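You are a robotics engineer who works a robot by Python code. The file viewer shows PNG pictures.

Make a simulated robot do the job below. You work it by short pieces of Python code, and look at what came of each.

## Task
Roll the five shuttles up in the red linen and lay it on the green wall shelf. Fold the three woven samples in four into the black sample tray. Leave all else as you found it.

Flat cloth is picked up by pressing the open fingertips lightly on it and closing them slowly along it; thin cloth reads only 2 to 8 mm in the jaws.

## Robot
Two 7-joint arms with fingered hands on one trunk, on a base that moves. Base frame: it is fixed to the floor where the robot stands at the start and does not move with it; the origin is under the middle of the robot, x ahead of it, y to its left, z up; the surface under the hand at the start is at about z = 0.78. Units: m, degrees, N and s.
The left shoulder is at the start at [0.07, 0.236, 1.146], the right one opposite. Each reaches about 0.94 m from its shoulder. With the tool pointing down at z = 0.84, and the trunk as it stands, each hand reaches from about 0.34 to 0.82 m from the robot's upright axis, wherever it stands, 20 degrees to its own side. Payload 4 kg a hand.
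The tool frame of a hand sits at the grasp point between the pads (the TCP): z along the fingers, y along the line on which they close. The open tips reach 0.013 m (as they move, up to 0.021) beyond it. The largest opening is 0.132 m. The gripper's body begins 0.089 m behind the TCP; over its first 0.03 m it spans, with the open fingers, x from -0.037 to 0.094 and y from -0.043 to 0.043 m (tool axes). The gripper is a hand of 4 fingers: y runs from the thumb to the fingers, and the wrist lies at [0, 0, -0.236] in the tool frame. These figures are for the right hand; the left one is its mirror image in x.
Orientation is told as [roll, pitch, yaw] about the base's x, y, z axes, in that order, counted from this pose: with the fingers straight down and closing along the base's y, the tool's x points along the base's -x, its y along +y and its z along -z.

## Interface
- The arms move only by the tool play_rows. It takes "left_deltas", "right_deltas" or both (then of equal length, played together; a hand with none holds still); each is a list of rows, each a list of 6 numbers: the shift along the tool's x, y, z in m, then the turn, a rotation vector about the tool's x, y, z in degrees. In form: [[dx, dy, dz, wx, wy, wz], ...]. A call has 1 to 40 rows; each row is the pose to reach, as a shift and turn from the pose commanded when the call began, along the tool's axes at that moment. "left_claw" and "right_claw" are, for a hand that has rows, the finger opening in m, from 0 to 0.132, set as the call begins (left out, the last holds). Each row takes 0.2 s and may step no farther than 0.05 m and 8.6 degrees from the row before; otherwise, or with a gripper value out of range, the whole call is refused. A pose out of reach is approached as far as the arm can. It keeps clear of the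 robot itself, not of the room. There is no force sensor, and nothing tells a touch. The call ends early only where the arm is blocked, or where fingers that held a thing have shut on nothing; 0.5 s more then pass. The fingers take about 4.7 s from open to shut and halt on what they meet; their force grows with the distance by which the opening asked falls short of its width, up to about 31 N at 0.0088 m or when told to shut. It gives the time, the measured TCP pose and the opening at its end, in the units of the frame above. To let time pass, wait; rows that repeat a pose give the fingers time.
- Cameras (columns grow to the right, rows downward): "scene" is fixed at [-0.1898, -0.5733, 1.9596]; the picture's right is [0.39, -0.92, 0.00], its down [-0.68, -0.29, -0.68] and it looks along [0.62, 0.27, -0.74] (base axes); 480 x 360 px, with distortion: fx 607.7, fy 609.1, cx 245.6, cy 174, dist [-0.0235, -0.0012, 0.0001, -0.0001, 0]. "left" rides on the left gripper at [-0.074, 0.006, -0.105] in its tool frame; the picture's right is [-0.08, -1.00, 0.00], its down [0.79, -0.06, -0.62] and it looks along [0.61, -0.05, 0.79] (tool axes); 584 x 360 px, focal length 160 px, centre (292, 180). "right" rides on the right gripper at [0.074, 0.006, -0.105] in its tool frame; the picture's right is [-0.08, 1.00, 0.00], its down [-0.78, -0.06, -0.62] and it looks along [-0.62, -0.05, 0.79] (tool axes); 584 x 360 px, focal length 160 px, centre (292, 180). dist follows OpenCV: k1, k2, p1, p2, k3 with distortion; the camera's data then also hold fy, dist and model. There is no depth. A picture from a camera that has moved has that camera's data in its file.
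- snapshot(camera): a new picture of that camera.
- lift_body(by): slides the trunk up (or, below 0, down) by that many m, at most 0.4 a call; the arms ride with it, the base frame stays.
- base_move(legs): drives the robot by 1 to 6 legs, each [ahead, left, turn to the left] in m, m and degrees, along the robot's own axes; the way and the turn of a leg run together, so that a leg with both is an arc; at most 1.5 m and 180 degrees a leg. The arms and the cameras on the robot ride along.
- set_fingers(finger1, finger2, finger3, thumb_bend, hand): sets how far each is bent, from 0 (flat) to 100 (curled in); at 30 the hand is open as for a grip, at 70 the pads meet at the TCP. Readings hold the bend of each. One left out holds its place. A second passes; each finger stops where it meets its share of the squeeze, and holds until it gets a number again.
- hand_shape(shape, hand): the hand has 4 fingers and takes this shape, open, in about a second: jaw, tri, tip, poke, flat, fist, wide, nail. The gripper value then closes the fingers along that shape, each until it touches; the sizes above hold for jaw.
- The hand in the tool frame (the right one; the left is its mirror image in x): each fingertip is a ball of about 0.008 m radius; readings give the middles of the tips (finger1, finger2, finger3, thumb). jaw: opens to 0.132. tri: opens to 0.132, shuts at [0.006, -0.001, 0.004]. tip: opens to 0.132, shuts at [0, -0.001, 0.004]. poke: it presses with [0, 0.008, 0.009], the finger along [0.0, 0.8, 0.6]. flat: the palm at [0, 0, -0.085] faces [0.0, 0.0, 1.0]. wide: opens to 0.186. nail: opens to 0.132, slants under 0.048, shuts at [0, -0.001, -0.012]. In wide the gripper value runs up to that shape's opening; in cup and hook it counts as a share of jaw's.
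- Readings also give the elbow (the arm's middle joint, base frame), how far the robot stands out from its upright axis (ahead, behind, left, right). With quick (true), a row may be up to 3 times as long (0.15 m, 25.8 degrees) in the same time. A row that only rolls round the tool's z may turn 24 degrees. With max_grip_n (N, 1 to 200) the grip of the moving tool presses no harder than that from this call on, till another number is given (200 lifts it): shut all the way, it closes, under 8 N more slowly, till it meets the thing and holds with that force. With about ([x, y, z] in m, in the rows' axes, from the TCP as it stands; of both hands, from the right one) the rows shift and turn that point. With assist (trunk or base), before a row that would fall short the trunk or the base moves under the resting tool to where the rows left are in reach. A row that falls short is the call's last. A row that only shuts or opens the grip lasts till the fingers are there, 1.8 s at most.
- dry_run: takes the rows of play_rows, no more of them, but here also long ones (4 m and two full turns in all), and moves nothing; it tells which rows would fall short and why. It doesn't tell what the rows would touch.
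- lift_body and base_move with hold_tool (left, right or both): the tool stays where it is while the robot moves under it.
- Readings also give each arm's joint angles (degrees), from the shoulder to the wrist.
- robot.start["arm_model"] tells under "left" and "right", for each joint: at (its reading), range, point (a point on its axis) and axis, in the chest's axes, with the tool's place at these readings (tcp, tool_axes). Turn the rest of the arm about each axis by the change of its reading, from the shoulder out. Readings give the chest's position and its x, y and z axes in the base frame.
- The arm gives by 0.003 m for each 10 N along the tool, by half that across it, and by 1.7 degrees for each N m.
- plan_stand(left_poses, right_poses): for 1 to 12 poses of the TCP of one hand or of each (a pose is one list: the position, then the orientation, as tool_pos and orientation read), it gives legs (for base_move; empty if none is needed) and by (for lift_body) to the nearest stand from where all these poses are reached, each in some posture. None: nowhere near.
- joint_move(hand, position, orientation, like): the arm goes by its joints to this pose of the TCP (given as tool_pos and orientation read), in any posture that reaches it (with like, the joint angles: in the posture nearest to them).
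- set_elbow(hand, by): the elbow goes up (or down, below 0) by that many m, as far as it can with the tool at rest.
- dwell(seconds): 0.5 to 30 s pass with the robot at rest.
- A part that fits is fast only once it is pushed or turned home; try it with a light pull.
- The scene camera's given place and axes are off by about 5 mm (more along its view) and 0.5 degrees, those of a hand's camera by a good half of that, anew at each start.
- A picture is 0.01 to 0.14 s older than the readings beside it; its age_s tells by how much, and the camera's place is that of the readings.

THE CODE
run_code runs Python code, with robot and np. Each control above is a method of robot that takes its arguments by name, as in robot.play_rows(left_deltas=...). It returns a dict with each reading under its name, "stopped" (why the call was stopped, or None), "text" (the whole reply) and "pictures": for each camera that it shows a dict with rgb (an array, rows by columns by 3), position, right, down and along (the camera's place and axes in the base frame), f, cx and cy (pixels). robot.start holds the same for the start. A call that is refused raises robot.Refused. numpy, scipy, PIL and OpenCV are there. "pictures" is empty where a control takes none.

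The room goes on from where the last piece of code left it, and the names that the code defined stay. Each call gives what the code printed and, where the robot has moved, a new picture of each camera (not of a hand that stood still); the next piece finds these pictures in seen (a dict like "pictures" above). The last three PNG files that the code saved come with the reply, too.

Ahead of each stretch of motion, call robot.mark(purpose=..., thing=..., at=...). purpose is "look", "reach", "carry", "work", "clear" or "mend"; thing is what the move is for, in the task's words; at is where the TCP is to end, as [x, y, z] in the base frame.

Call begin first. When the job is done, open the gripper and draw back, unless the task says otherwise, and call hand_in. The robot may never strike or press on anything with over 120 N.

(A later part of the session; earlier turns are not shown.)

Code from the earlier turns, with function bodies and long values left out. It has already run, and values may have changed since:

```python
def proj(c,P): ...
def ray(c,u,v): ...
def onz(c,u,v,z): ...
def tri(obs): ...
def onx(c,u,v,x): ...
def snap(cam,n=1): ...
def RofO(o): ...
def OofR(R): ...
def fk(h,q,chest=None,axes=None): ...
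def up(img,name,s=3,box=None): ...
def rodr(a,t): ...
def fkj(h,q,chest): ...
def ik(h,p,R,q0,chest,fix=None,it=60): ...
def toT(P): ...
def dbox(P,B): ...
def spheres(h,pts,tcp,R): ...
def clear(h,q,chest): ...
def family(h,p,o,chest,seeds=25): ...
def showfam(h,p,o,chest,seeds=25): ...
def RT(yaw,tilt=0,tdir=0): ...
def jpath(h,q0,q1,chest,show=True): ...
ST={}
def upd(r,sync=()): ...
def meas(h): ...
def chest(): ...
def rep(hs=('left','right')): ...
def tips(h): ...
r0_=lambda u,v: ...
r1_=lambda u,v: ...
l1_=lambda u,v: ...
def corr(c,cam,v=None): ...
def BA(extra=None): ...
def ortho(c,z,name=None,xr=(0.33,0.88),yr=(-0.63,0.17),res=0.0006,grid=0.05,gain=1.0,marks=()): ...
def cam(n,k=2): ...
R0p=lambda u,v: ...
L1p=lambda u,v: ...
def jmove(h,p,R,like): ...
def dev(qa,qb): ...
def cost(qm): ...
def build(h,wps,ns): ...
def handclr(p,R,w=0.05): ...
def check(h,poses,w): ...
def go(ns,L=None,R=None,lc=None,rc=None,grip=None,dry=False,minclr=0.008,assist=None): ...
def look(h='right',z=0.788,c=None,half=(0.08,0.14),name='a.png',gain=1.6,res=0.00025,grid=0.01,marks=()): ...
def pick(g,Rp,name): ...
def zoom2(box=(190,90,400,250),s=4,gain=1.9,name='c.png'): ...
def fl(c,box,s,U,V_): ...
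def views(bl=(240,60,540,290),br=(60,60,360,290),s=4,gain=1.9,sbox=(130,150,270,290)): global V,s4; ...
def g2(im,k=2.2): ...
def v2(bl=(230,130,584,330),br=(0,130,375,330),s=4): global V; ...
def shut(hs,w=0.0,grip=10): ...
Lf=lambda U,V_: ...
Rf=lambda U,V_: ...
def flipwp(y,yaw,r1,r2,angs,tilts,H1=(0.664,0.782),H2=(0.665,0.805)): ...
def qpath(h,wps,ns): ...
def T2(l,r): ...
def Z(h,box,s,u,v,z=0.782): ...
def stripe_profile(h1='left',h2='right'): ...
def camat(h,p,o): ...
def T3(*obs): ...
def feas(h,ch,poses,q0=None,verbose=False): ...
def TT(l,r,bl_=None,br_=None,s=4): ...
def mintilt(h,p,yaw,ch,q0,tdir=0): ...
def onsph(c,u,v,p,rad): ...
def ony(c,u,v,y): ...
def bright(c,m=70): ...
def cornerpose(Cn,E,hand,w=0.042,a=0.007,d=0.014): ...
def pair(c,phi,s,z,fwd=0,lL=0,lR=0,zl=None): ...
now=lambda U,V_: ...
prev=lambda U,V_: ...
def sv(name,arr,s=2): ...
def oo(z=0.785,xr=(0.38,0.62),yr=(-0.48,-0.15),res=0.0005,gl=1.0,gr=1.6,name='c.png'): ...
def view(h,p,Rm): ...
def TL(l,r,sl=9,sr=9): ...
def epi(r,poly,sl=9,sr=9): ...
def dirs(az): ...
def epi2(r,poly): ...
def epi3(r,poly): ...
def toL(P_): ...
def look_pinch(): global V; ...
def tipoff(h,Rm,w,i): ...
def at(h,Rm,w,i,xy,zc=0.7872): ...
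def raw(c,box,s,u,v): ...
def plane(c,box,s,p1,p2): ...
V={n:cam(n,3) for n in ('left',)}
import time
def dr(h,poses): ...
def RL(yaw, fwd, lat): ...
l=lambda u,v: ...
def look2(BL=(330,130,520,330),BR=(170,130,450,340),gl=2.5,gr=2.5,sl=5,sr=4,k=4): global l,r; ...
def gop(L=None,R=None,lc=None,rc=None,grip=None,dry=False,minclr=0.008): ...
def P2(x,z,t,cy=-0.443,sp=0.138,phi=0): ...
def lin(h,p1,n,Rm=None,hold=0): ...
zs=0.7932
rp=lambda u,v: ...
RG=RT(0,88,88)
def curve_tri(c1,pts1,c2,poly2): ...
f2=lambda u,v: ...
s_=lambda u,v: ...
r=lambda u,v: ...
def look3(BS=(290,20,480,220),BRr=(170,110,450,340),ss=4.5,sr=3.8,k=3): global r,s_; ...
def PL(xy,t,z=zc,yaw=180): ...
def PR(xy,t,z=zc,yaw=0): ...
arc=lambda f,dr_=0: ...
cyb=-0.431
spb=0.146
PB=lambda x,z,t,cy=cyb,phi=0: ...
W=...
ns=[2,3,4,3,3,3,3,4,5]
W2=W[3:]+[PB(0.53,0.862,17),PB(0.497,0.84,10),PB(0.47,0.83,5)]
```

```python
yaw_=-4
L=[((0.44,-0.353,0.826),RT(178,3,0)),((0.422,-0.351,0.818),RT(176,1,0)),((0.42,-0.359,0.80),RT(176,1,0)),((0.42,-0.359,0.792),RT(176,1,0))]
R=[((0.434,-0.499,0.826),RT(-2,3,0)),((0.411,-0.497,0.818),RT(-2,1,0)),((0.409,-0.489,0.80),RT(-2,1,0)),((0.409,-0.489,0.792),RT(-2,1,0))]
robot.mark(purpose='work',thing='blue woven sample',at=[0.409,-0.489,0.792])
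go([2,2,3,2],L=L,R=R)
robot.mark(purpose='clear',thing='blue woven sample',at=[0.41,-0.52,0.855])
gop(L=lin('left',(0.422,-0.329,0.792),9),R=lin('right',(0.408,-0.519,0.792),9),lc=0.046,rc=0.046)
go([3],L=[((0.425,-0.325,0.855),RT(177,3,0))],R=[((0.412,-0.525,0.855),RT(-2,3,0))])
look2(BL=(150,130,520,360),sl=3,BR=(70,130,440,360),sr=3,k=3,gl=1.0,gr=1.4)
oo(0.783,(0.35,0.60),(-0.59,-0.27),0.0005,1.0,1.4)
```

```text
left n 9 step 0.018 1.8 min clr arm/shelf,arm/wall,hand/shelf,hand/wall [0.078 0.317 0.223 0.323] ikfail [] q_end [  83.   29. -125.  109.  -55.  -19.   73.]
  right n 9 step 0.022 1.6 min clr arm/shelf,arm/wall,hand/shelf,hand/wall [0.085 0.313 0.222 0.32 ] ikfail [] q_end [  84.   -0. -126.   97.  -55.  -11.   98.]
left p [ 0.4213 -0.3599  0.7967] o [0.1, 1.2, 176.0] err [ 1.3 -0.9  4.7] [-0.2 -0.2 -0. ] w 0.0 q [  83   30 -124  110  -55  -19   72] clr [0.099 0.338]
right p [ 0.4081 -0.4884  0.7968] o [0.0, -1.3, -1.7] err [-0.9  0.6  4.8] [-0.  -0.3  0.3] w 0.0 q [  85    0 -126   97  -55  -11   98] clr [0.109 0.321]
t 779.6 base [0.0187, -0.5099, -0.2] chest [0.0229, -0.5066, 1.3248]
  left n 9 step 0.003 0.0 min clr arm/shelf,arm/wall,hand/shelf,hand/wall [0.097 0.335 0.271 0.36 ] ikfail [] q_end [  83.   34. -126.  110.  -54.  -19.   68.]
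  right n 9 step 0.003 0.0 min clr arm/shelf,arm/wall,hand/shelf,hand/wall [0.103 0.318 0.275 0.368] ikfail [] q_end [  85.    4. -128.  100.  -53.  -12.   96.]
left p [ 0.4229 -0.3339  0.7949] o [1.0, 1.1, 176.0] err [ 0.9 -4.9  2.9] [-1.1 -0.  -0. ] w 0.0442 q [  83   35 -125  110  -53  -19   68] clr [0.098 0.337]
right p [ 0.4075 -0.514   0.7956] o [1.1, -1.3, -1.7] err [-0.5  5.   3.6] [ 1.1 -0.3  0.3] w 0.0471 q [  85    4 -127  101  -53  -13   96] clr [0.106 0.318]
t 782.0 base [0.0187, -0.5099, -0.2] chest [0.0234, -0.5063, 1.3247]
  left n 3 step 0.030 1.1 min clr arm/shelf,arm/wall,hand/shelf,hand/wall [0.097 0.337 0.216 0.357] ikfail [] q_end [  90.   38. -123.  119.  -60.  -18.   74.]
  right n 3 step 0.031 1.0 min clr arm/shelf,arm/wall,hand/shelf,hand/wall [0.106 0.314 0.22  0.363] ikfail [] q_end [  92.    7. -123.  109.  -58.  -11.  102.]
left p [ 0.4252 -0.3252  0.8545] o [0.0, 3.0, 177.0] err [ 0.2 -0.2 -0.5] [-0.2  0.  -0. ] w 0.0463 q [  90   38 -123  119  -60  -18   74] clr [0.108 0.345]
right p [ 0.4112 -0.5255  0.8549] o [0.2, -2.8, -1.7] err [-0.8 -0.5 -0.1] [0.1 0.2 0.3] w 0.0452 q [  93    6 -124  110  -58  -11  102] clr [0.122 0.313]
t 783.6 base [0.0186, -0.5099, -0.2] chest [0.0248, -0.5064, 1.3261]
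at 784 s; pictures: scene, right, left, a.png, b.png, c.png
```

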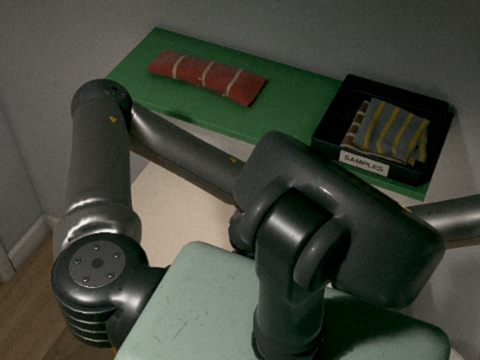

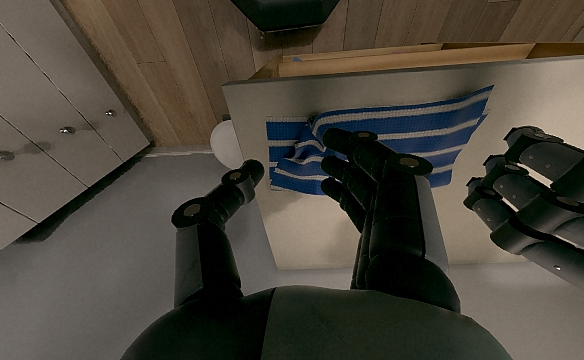

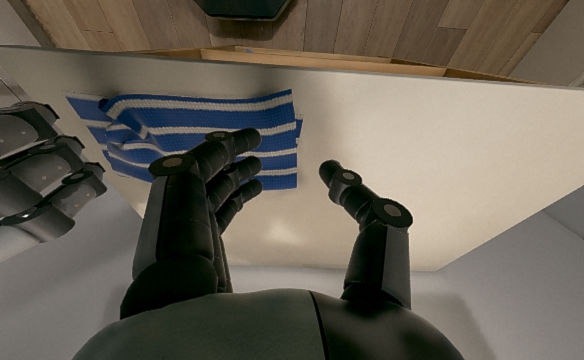

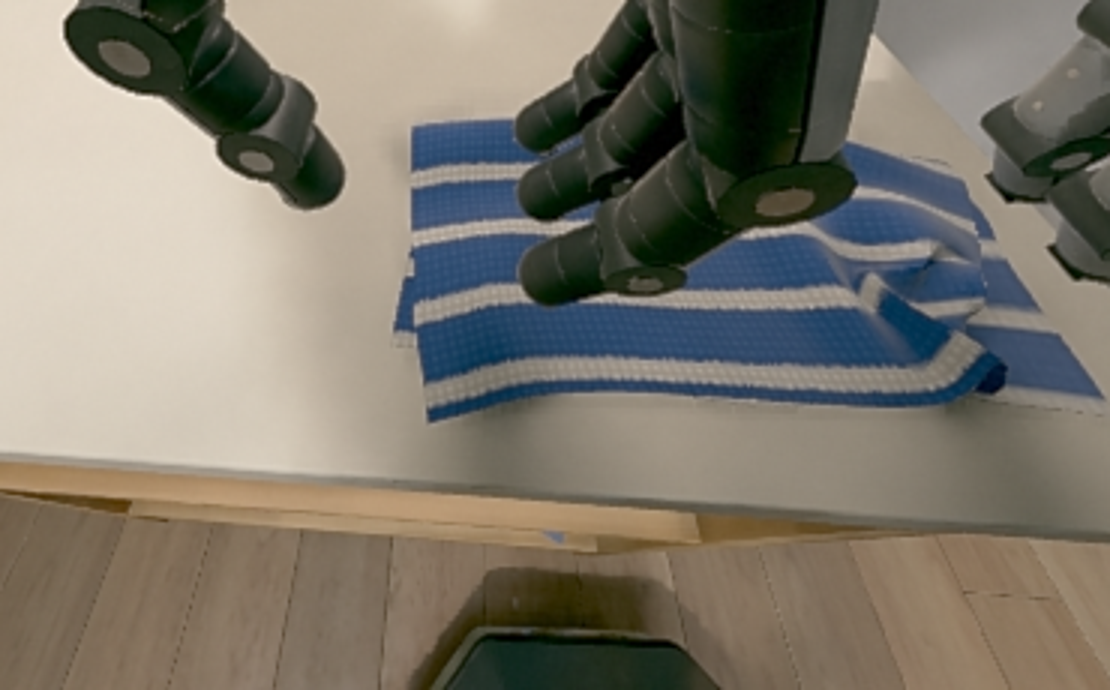

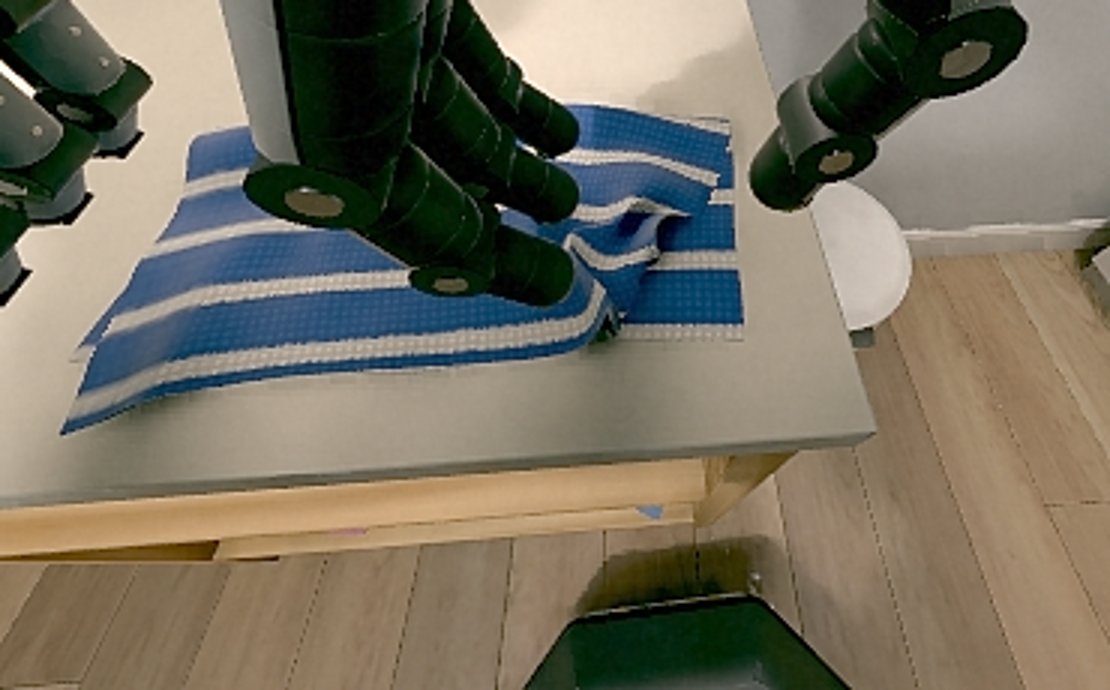

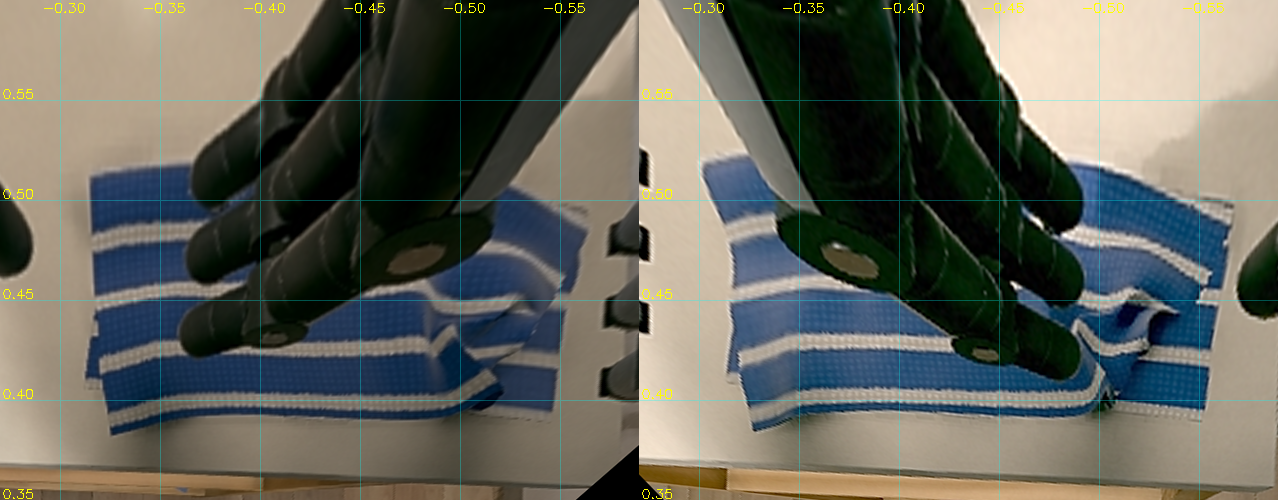

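```python
L=[((0.44,-0.385,0.845),RT(179,2,0)),((0.452,-0.431,0.812),RT(180,1,0)),((0.453,-0.434,zs),RT(180,1,0)),((0.471,-0.495,zs),RT(180,1,0)),((0.487,-0.555,zs),RT(180,1,0))]
R=[((0.43,-0.60,0.875),RT(2,14,70)),((0.45,-0.67,0.88),RT(8,28,82)),((0.47,-0.705,0.865),RT(12,38,85)),((0.48,-0.725,0.845),RT(16,47,86)),((0.485,-0.73,0.83),RT(18,50,86))]
ns=[3,3,3,4,4]
if go(ns,L=L,R=R,dry=True):
    robot.mark(purpose='work',thing='blue woven sample',at=[0.487,-0.555,zs])
    go(ns,L=L,R=R,rc=0.066)
    time.sleep(0.5)
    look2(BL=(150,130,560,360),sl=2.7,BR=(170,150,400,340),sr=4.6,k=3,gl=1.3,gr=1.8)
```

```text
left n 17 step 0.026 1.0 min clr arm/shelf,arm/wall,hand/shelf,hand/wall [0.039 0.277 0.215 0.286] ikfail [] q_end [  78.   -2. -116.   76.  -62.   -6.   80.]
  right n 17 step 0.033 5.7 min clr arm/shelf,arm/wall,hand/shelf,hand/wall [0.111 0.276 0.179 0.271] ikfail [] q_end [  81.   57. -135.   91.   -4.   33.   24.]
  left n 17 step 0.026 1.0 min clr arm/shelf,arm/wall,hand/shelf,hand/wall [0.039 0.277 0.215 0.286] ikfail [] q_end [  78.   -2. -116.   76.  -62.   -6.   80.]
  right n 17 step 0.033 5.7 min clr arm/shelf,arm/wall,hand/shelf,hand/wall [0.111 0.276 0.179 0.268] ikfail [] q_end [  81.   57. -135.   91.   -4.   33.   24.]
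left p [ 0.4871 -0.5578  0.7957] o [0.3, 1.0, 179.7] err [ 0.1 -2.8  2.5] [-0.3  0.  -0.3] w 0.0456 q [  78   -1 -115   77  -63   -8   79] clr [0.039 0.278]
right p [ 0.4851 -0.7308  0.8293] o [47.8, -16.7, 10.6] err [ 0.1 -0.8 -0.7] [-0. -0.  0.] w 0.0651 q [  74   60 -122   91  -14   32   18] clr [0.272 0.276]
t 787.9 base [0.0187, -0.5099, -0.2] chest [0.0243, -0.5096, 1.3258]
at 788 s; pictures: scene, right, left, a.png, b.png
```

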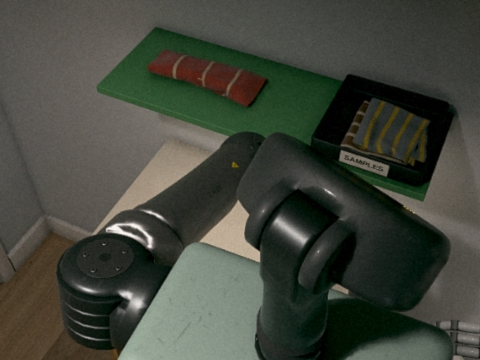

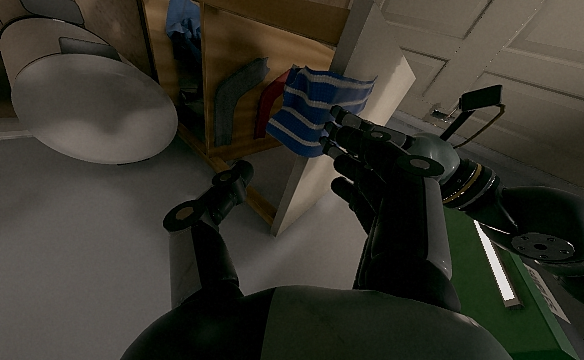

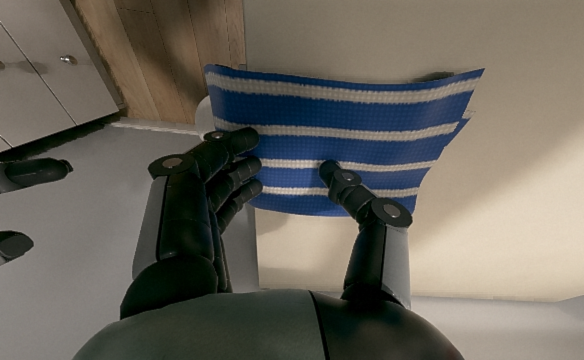

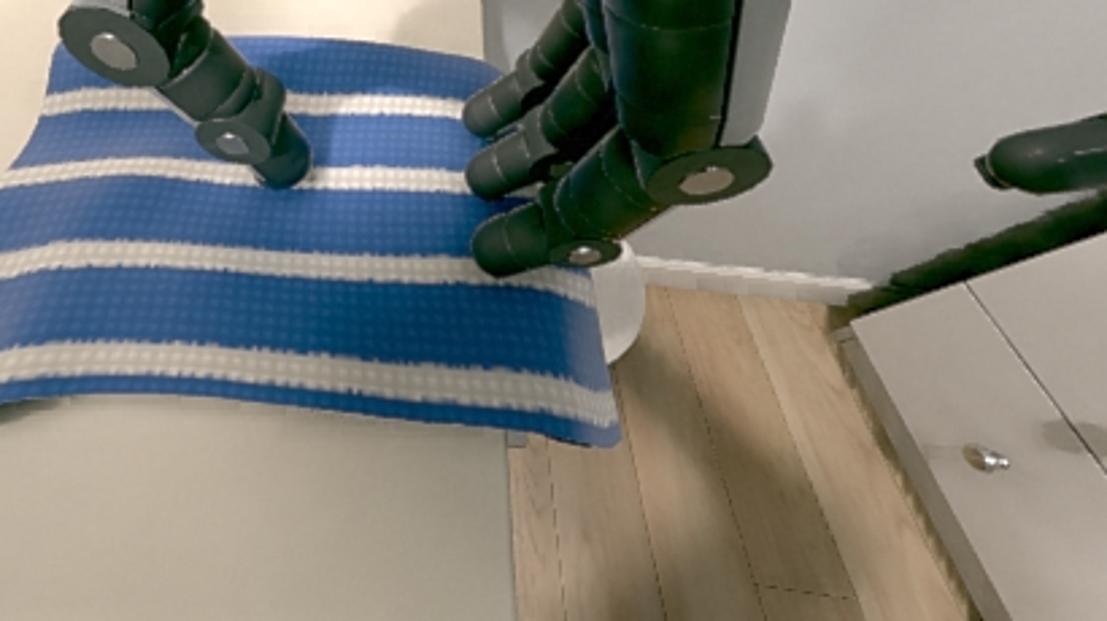

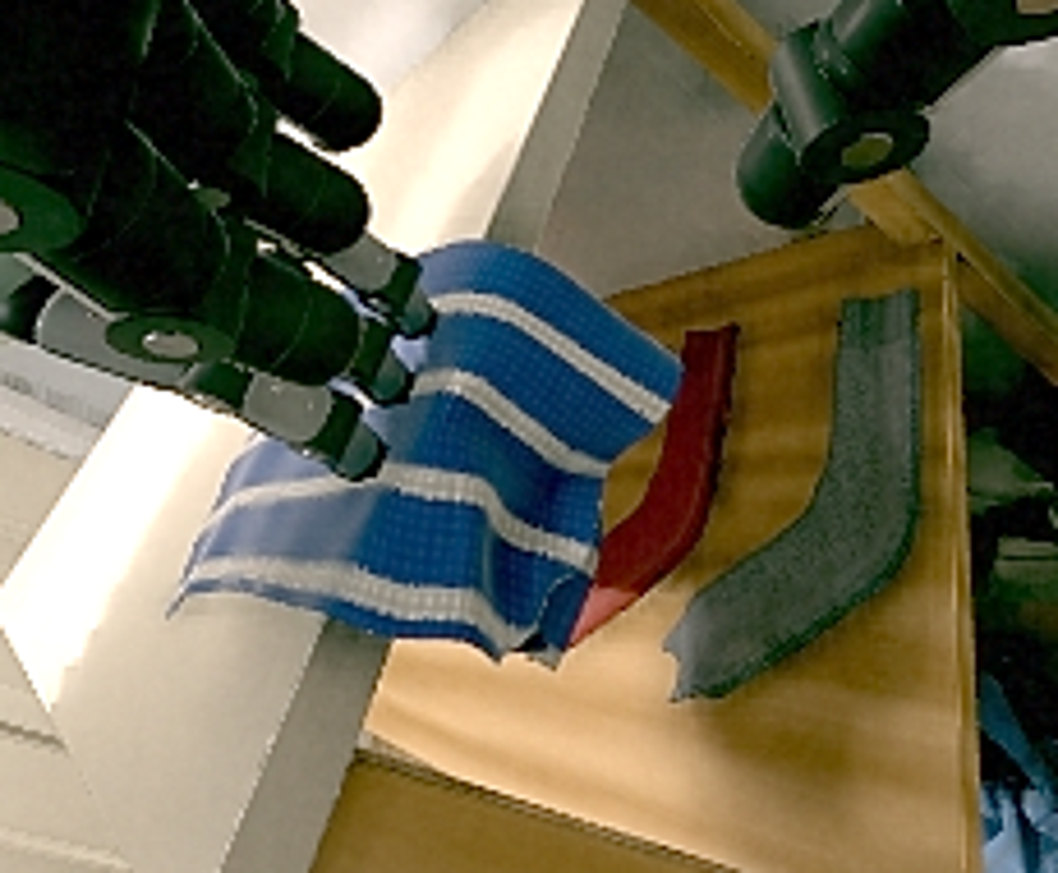

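```python
robot.mark(purpose='work',thing='blue woven sample',at=[0.487,-0.522,zs])
go([4],L=[((0.487,-0.521,zs),RT(180,1,0))],R=[((0.485,-0.705,0.828),RT(18,50,86))])
robot.mark(purpose='clear',thing='blue woven sample',at=[0.44,-0.29,0.92])
go([2,3,4],L=[((0.485,-0.517,0.822),RT(179,2,0)),((0.468,-0.43,0.87),RT(170,9,-20)),((0.44,-0.29,0.92),RT(155,20,-35))])
look2(BL=(170,130,430,330),sl=4,BR=(150,170,400,340),sr=4.4,k=3,gl=1.3,gr=1.8)
cp2=V['right']; r2=r
```

```text
left n 4 step 0.012 0.0 min clr arm/shelf,arm/wall,hand/shelf,hand/wall [0.038 0.276 0.246 0.287] ikfail [] q_end [  79.    4. -116.   82.  -62.   -8.   79.]
  right n 4 step 0.009 0.0 min clr arm/shelf,arm/wall,hand/shelf,hand/wall [0.262 0.276 0.25  0.269] ikfail [] q_end [  73.   59. -121.   93.  -14.   29.   20.]
left p [ 0.4865 -0.5249  0.7955] o [0.4, 1.0, 179.9] err [-0.5 -3.9  2.3] [-0.4  0.  -0.1] w 0.0454 q [  79    4 -117   83  -61   -8   80] clr [0.04  0.279]
right p [ 0.4847 -0.7056  0.8273] o [47.9, -16.7, 10.6] err [-0.3 -0.6 -0.7] [ 0.  -0.   0.1] w 0.0651 q [  72   59 -120   93  -14   29   19] clr [0.258 0.277]
t 789.7 base [0.0187, -0.5099, -0.2] chest [0.0246, -0.5096, 1.3247]
  left n 9 step 0.050 6.1 min clr arm/shelf,arm/wall,hand/shelf,hand/wall [0.039 0.278 0.162 0.288] ikfail [] q_end [  99.   62. -126.  133.  -47.  -25.   34.]
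left p [ 0.4398 -0.2898  0.9194] o [3.9, 20.0, 155.7] err [-0.2  0.2 -0.6] [-0.4 -0.2 -0. ] w 0.0462 q [  95   64 -122  133  -48  -26   33] clr [0.152 0.363]
t 792.7 base [0.0186, -0.5099, -0.2] chest [0.0242, -0.5075, 1.3246]
at 793 s; pictures: scene, right, left, a.png, b.png
```

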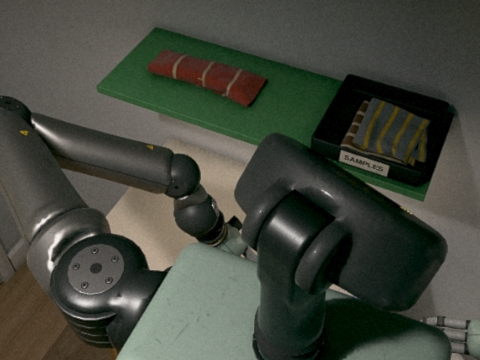

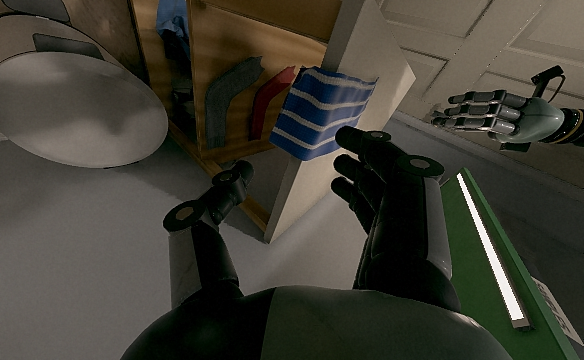

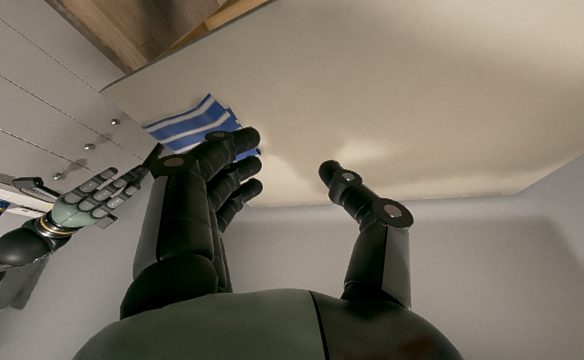

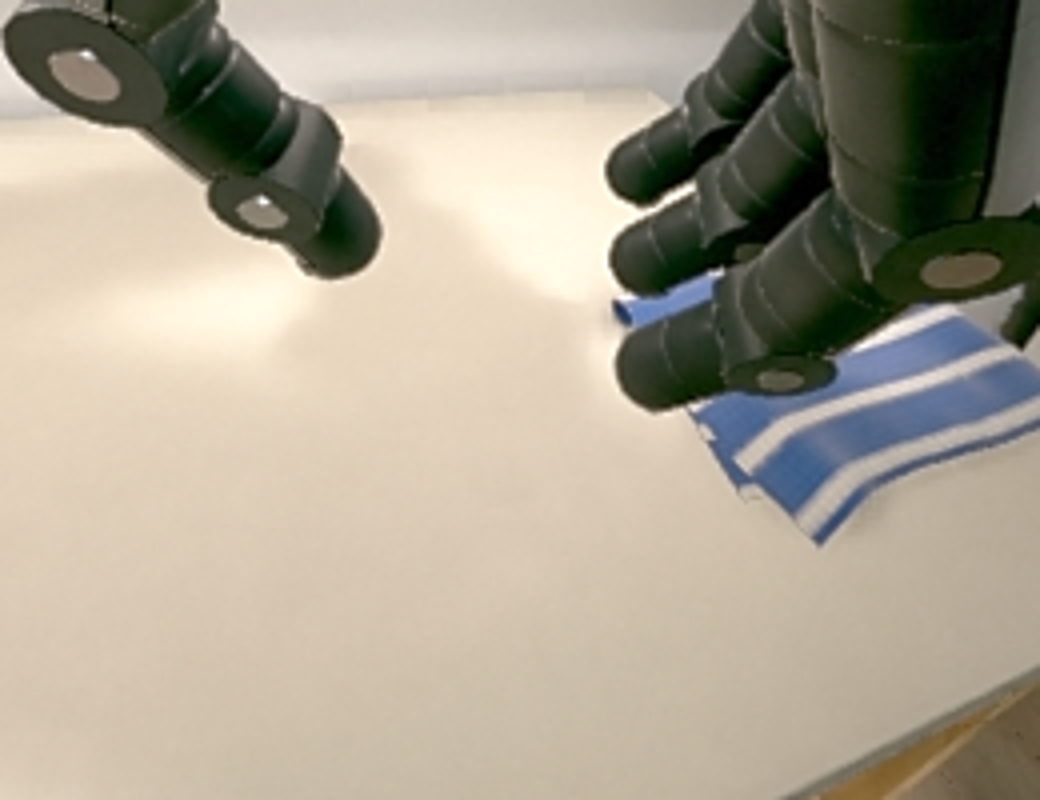

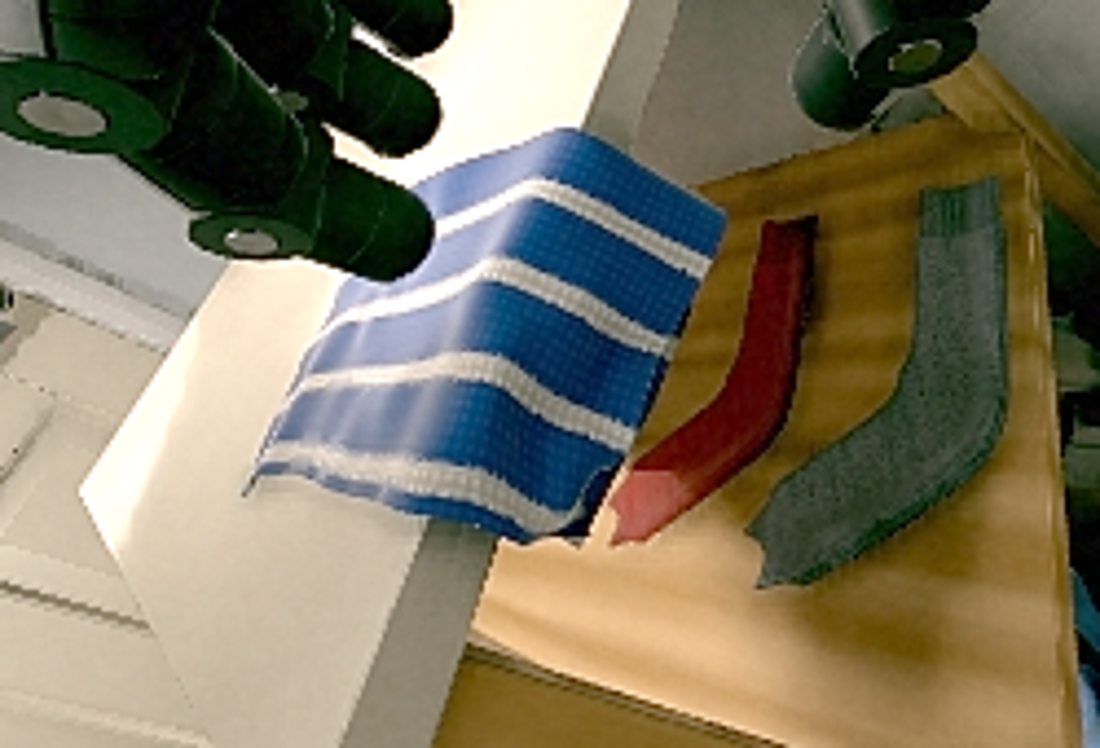

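```python
for y in (-0.61,-0.62,-0.63,-0.64): print(y,ony(*r(668,352),y).round(3),ony(*r(635,440),y).round(3),ony(*r(727,212),y).round(3),ony(*r(583,545),y).round(3))
gx=0.484
robot.mark(purpose='reach',thing='blue woven sample',at=[gx,-0.65,0.762])
go([8,2],R=[((gx,-0.678,0.768),RG),((gx,-0.65,0.762),RG)])
V['right']=cam('right',3); BR=(170,110,420,300); up(g2(V['right']['rgb'],2.2)[::-1,::-1],'b.png',4.4,BR); r=lambda u,v: fl(V['right'],BR,4.4,u,v)
```

```text
-0.61 [ 0.486 -0.61   0.723] [ 0.457 -0.61   0.729] [ 0.546 -0.61   0.709] [ 0.428 -0.61   0.738]
-0.62 [ 0.482 -0.62   0.732] [ 0.455 -0.62   0.736] [ 0.539 -0.62   0.718] [ 0.427 -0.62   0.745]
-0.63 [ 0.478 -0.63   0.74 ] [ 0.452 -0.63   0.744] [ 0.531 -0.63   0.727] [ 0.426 -0.63   0.753]
-0.64 [ 0.474 -0.64   0.748] [ 0.45  -0.64   0.752] [ 0.524 -0.64   0.736] [ 0.425 -0.64   0.76 ]
  right n 10 step 0.016 7.8 min clr arm/shelf,arm/wall,hand/shelf,hand/wall [0.266 0.272 0.253 0.27 ] ikfail [] q_end [ 34.  31. -91.  38.   9.  81.  41.]
right p [ 0.4837 -0.6499  0.7611] o [87.9, -2.0, -1.8] err [-0.3  0.1 -0.9] [-0.1  0.   0.1] w 0.0651 q [ 34  31 -91  37   5  81  37] clr [0.347 0.276]
t 795.3 base [0.0186, -0.5099, -0.2] chest [0.0242, -0.5071, 1.3246]
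at 795 s; pictures: scene, right, b.png
```

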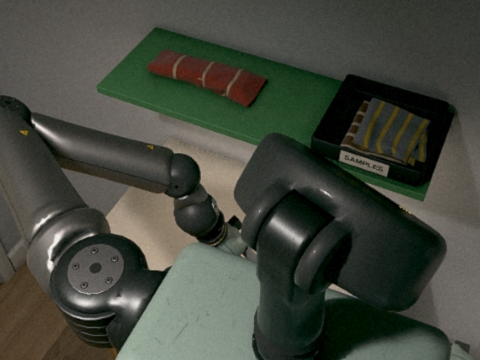

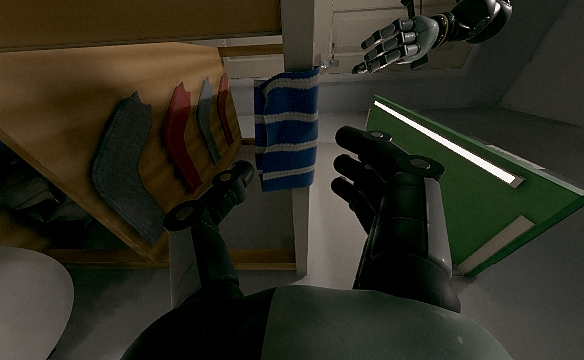

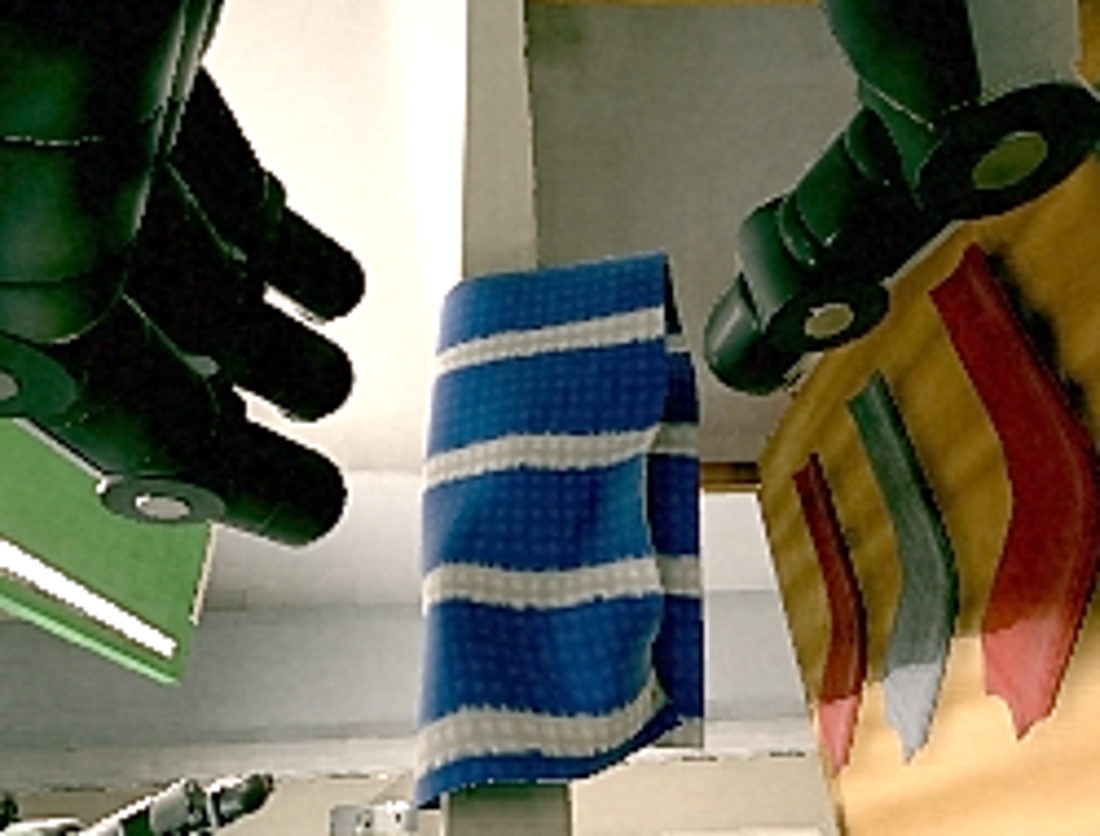

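```python
print('top',T3(r(658,437),r2(668,350)),T3(r(658,575),r2(633,440)),T3(r(664,320),r2(710,268)),T3(r(666,254),r2(727,212)))
print('low near',T3(r(703,746),r2(583,547)))
for y in (-0.605,-0.61,-0.615,-0.62): print(y,ony(*r(698,438),y).round(3),ony(*r(690,345),y).round(3),ony(*r(702,575),y).round(3))
```

```text
top (array([ 0.4829, -0.618 ,  0.7303]), array([0.0003, 0.0003])) (array([ 0.4547, -0.6158,  0.7343]), array([0.0011, 0.0011])) (array([ 0.512 , -0.6235,  0.725 ]), array([0.0009, 0.0009])) (array([ 0.5371, -0.6206,  0.7198]), array([0.001, 0.001]))
low near (array([ 0.4286, -0.5941,  0.726 ]), array([0.0009, 0.0009]))
-0.605 [ 0.489 -0.605  0.717] [ 0.517 -0.605  0.714] [ 0.457 -0.605  0.723]
-0.61 [ 0.487 -0.61   0.719] [ 0.513 -0.61   0.716] [ 0.455 -0.61   0.724]
-0.615 [ 0.484 -0.615  0.721] [ 0.51  -0.615  0.718] [ 0.454 -0.615  0.726]
-0.62 [ 0.481 -0.62   0.722] [ 0.506 -0.62   0.719] [ 0.452 -0.62   0.727]
at 795 s; pictures: none, as the robot has not moved
```

```python
gx=0.483
robot.mark(purpose='reach',thing='blue woven sample',at=[gx,-0.634,0.787])
go([4,4],R=[((gx,-0.638,0.7555),RG),((gx,-0.596,0.756),RG)],rc=0.09)
V['right']=cam('right',2); up(g2(V['right']['rgb'],2.2)[::-1,::-1],'a.png',3.5,(150,90,450,320))
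print(tips('right').round(4))
```

```text
right n 8 step 0.014 0.0 min clr arm/shelf,arm/wall,hand/shelf,hand/wall [0.341 0.278 0.308 0.286] ikfail [] q_end [ 34.  28. -91.  41.   5.  75.  37.]
right p [ 0.4825 -0.5968  0.7553] o [87.8, -2.0, -1.8] err [-0.5 -0.8 -0.7] [-0.2  0.   0.1] w 0.0897 q [ 34  28 -91  41   5  75  36] clr [0.337 0.279]
t 798.0 base [0.0187, -0.5099, -0.2] chest [0.0244, -0.5071, 1.3245]
[[ 0.4574 -0.5885  0.8074]
 [ 0.4806 -0.5894  0.8067]
 [ 0.5046 -0.5896  0.8089]
 [ 0.4846 -0.5953  0.7004]]
at 798 s; pictures: scene, right, a.png
```

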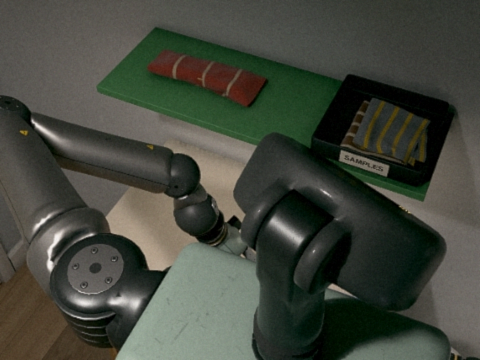

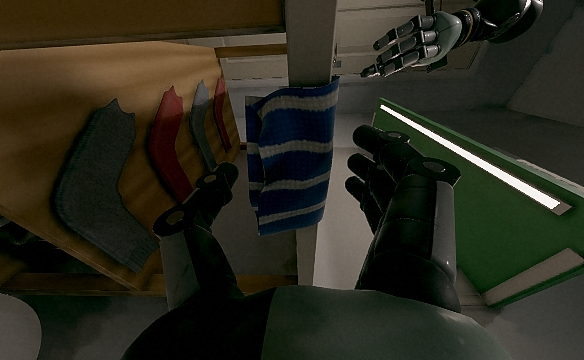

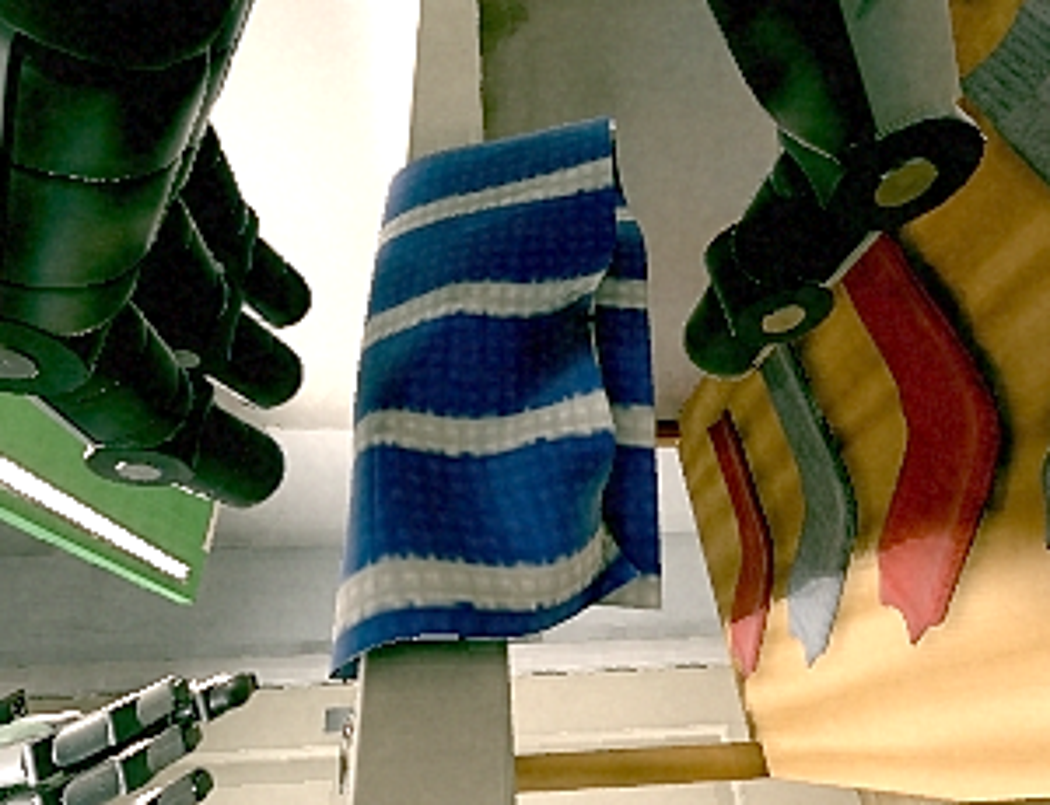

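```python
c_prev=view('right',(0.4837,-0.6499,0.7611),RofO([87.9,-2.0,-1.8]))
rq=lambda u,v: fl(V['right'],(150,90,450,320),3.5,u,v); rp=lambda u,v: fl(c_prev,(170,110,420,300),4.4,u,v)
e1=T3(rq(646,294),rp(698,438)); print(e1,T3(rq(655,425),rp(702,575)),T3(rq(636,214),rp(690,345)))
ythumb=tips('right')[3,1]; print('thumb y',ythumb)
if e1[0][1]<ythumb-0.009:
    wp=[(-0.597,0.763),(-0.601,0.771),(-0.611,0.777),(-0.621,0.783),(-0.629,0.787),(-0.633,0.787)]
    go([2,2,2,2,2,3],R=[((gx,y,z),RG) for y,z in wp],rc=0.02)
    V['right']=cam('right',2); up(g2(V['right']['rgb'],2.2)[::-1,::-1],'a.png',3.5,(150,90,450,320))
```

```text
(array([ 0.4868, -0.6093,  0.7193]), array([0.0002, 0.0002])) (array([ 0.4567, -0.6053,  0.7233]), array([0., 0.])) (array([ 0.5134, -0.6098,  0.7163]), array([0.0001, 0.0001]))
thumb y -0.5952704889267806
  right n 13 step 0.006 0.0 min clr arm/shelf,arm/wall,hand/shelf,hand/wall [0.32  0.279 0.282 0.287] ikfail [] q_end [ 36.  37. -91.  51.   5.  73.  38.]
right p [ 0.4828 -0.6336  0.786 ] o [87.8, -2.0, -1.8] err [-0.2 -0.6 -1. ] [-0.2  0.   0.1] w 0.0208 q [ 36  37 -91  51   4  73  37] clr [0.319 0.278]
t 800.9 base [0.0187, -0.5099, -0.2] chest [0.0244, -0.5073, 1.3245]
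at 801 s; pictures: scene, right, a.png
```

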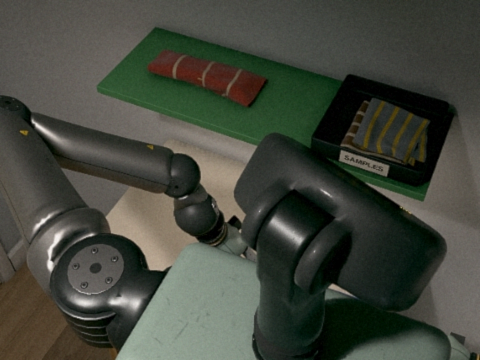

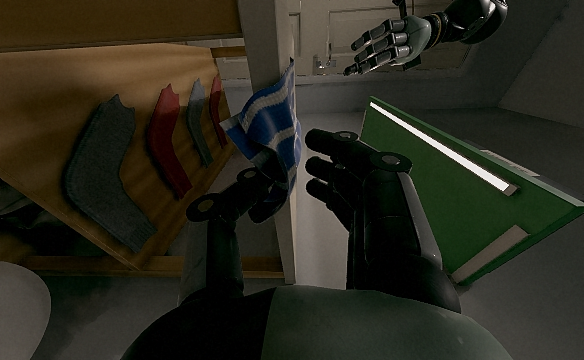

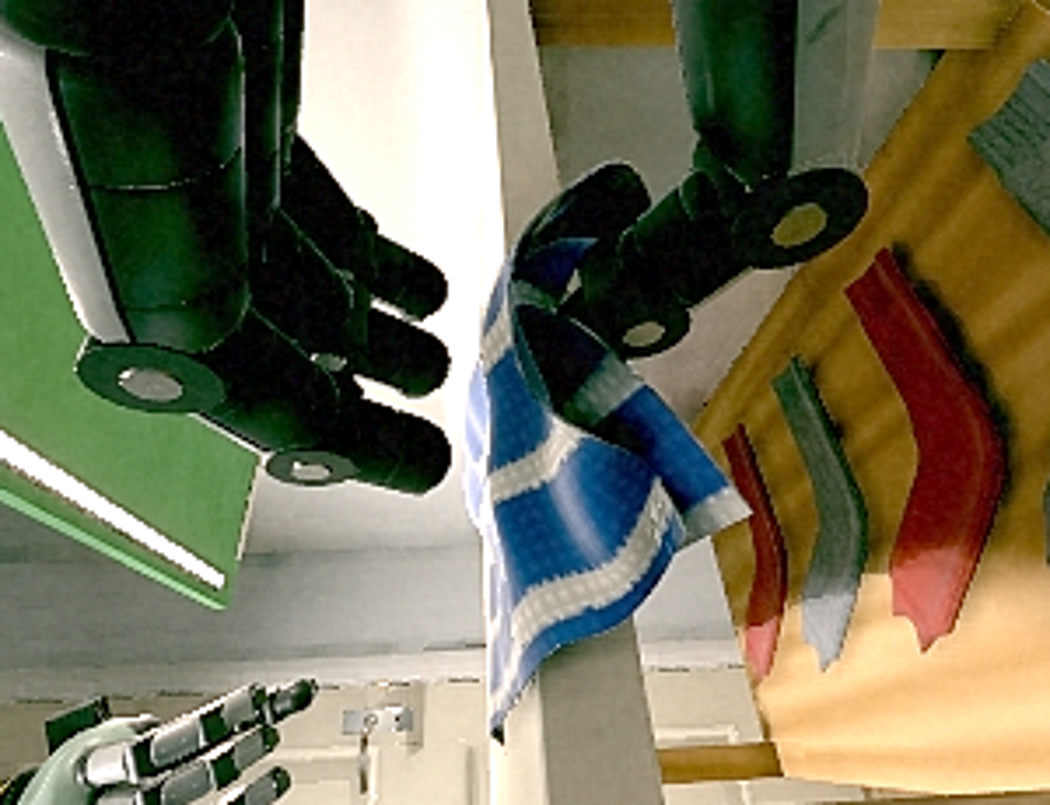

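```python
upd(robot.set_fingers(finger1=68,finger2=82,finger3=68,thumb_bend=76,hand='right')); print(ST['right_fingertips'])
robot.mark(purpose='carry',thing='blue woven sample',at=[0.485,-0.565,0.945])
R=[((0.484,-0.628,0.81),RT(0,84,88)),((0.484,-0.61,0.86),RT(0,70,88)),((0.485,-0.565,0.945),RT(0,46,86))]
go([2,3,4],R=R)
look2(BL=(170,110,560,330),sl=2.8,BR=(130,110,420,360),sr=3.6,k=2,gl=1.3,gr=1.8)
```

```text
[[0.0225, 0.0121, 0.0046], [0.0003, 0.0103, 0.002], [-0.0227, 0.0113, 0.0043], [-0.0004, -0.007, 0.0003]]
  right n 9 step 0.032 7.9 min clr arm/shelf,arm/wall,hand/shelf,hand/wall [0.093 0.278 0.099 0.287] ikfail [] q_end [  75.   54. -101.  113.  -32.    8.   54.]
right p [ 0.4843 -0.565   0.9449] o [45.9, -2.6, -1.1] err [-0.7  0.  -0.1] [-0.   0.3  0.1] w 0.0138 q [  77   54 -104  113  -31    8   54] clr [0.09  0.284]
t 804.5 base [0.0186, -0.5099, -0.2] chest [0.0245, -0.5073, 1.3245]
at 805 s; pictures: scene, right, a.png, b.png
```

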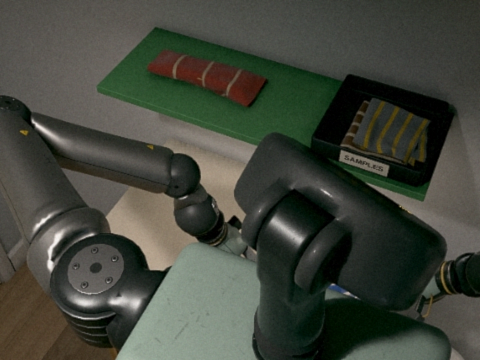

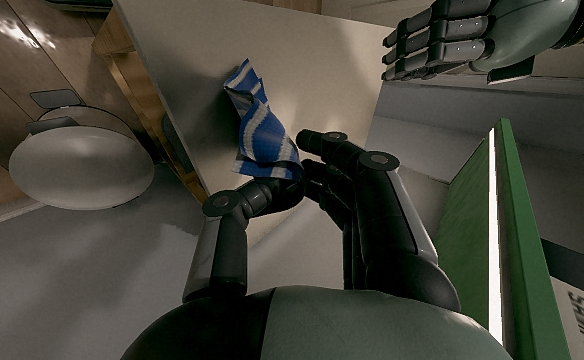

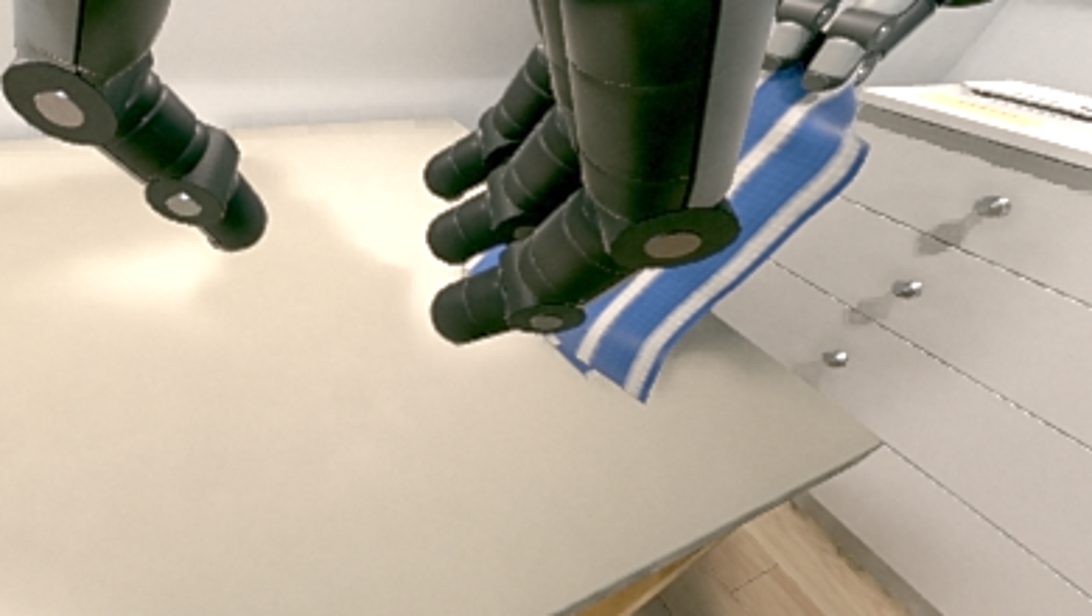

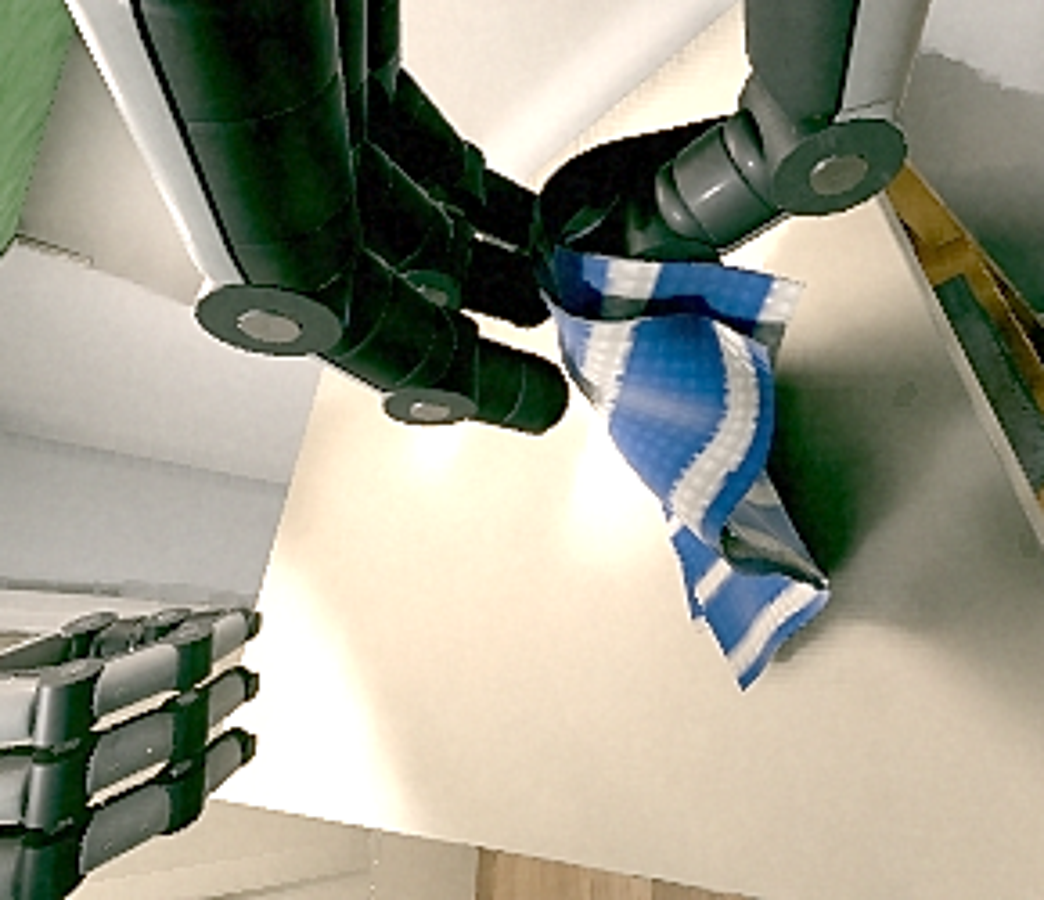

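```python
A=[((0.495,-0.585,1.02),RL(0,3,38)),((0.55,-0.68,1.075),RL(0,5,32)),((0.64,-0.705,1.20),RL(0,6,28)),((0.682,-0.69,1.305),RL(0,6,26)),((0.686,-0.66,1.338),RL(0,6,24)),((0.686,-0.61,1.333),RL(0,6,23)),((0.686,-0.56,1.328),RL(0,6,22)),((0.686,-0.52,1.317),RL(0,6,22))]
ns=[3,4,5,4,4,4,3,3]
if go(ns,R=A,dry=True,minclr=0.02):
    robot.mark(purpose='carry',thing='blue woven sample',at=[0.686,-0.52,1.317])
    go(ns,R=A)
    time.sleep(0.4); look3()
```

```text
right n 30 step 0.035 3.4 min clr arm/shelf,arm/wall,hand/shelf,hand/wall [0.046 0.083 0.032 0.083] ikfail [] q_end [ 125.    3. -113.   44.  -80.   52.   47.]
  right n 30 step 0.035 3.4 min clr arm/shelf,arm/wall,hand/shelf,hand/wall [0.046 0.083 0.032 0.083] ikfail [] q_end [ 125.    3. -113.   44.  -80.   52.   47.]
right p [ 0.6846 -0.5196  1.3163] o [22.2, -5.8, -1.0] err [-1.4  0.4 -0.7] [0.1 0.1 0.2] w 0.0134 q [ 128    6 -116   52  -72   53   54] clr [0.174 0.094]
t 811.9 base [0.0187, -0.5099, -0.2] chest [0.0252, -0.506, 1.3252]
at 812 s; pictures: scene, right, a.png, b.png
```

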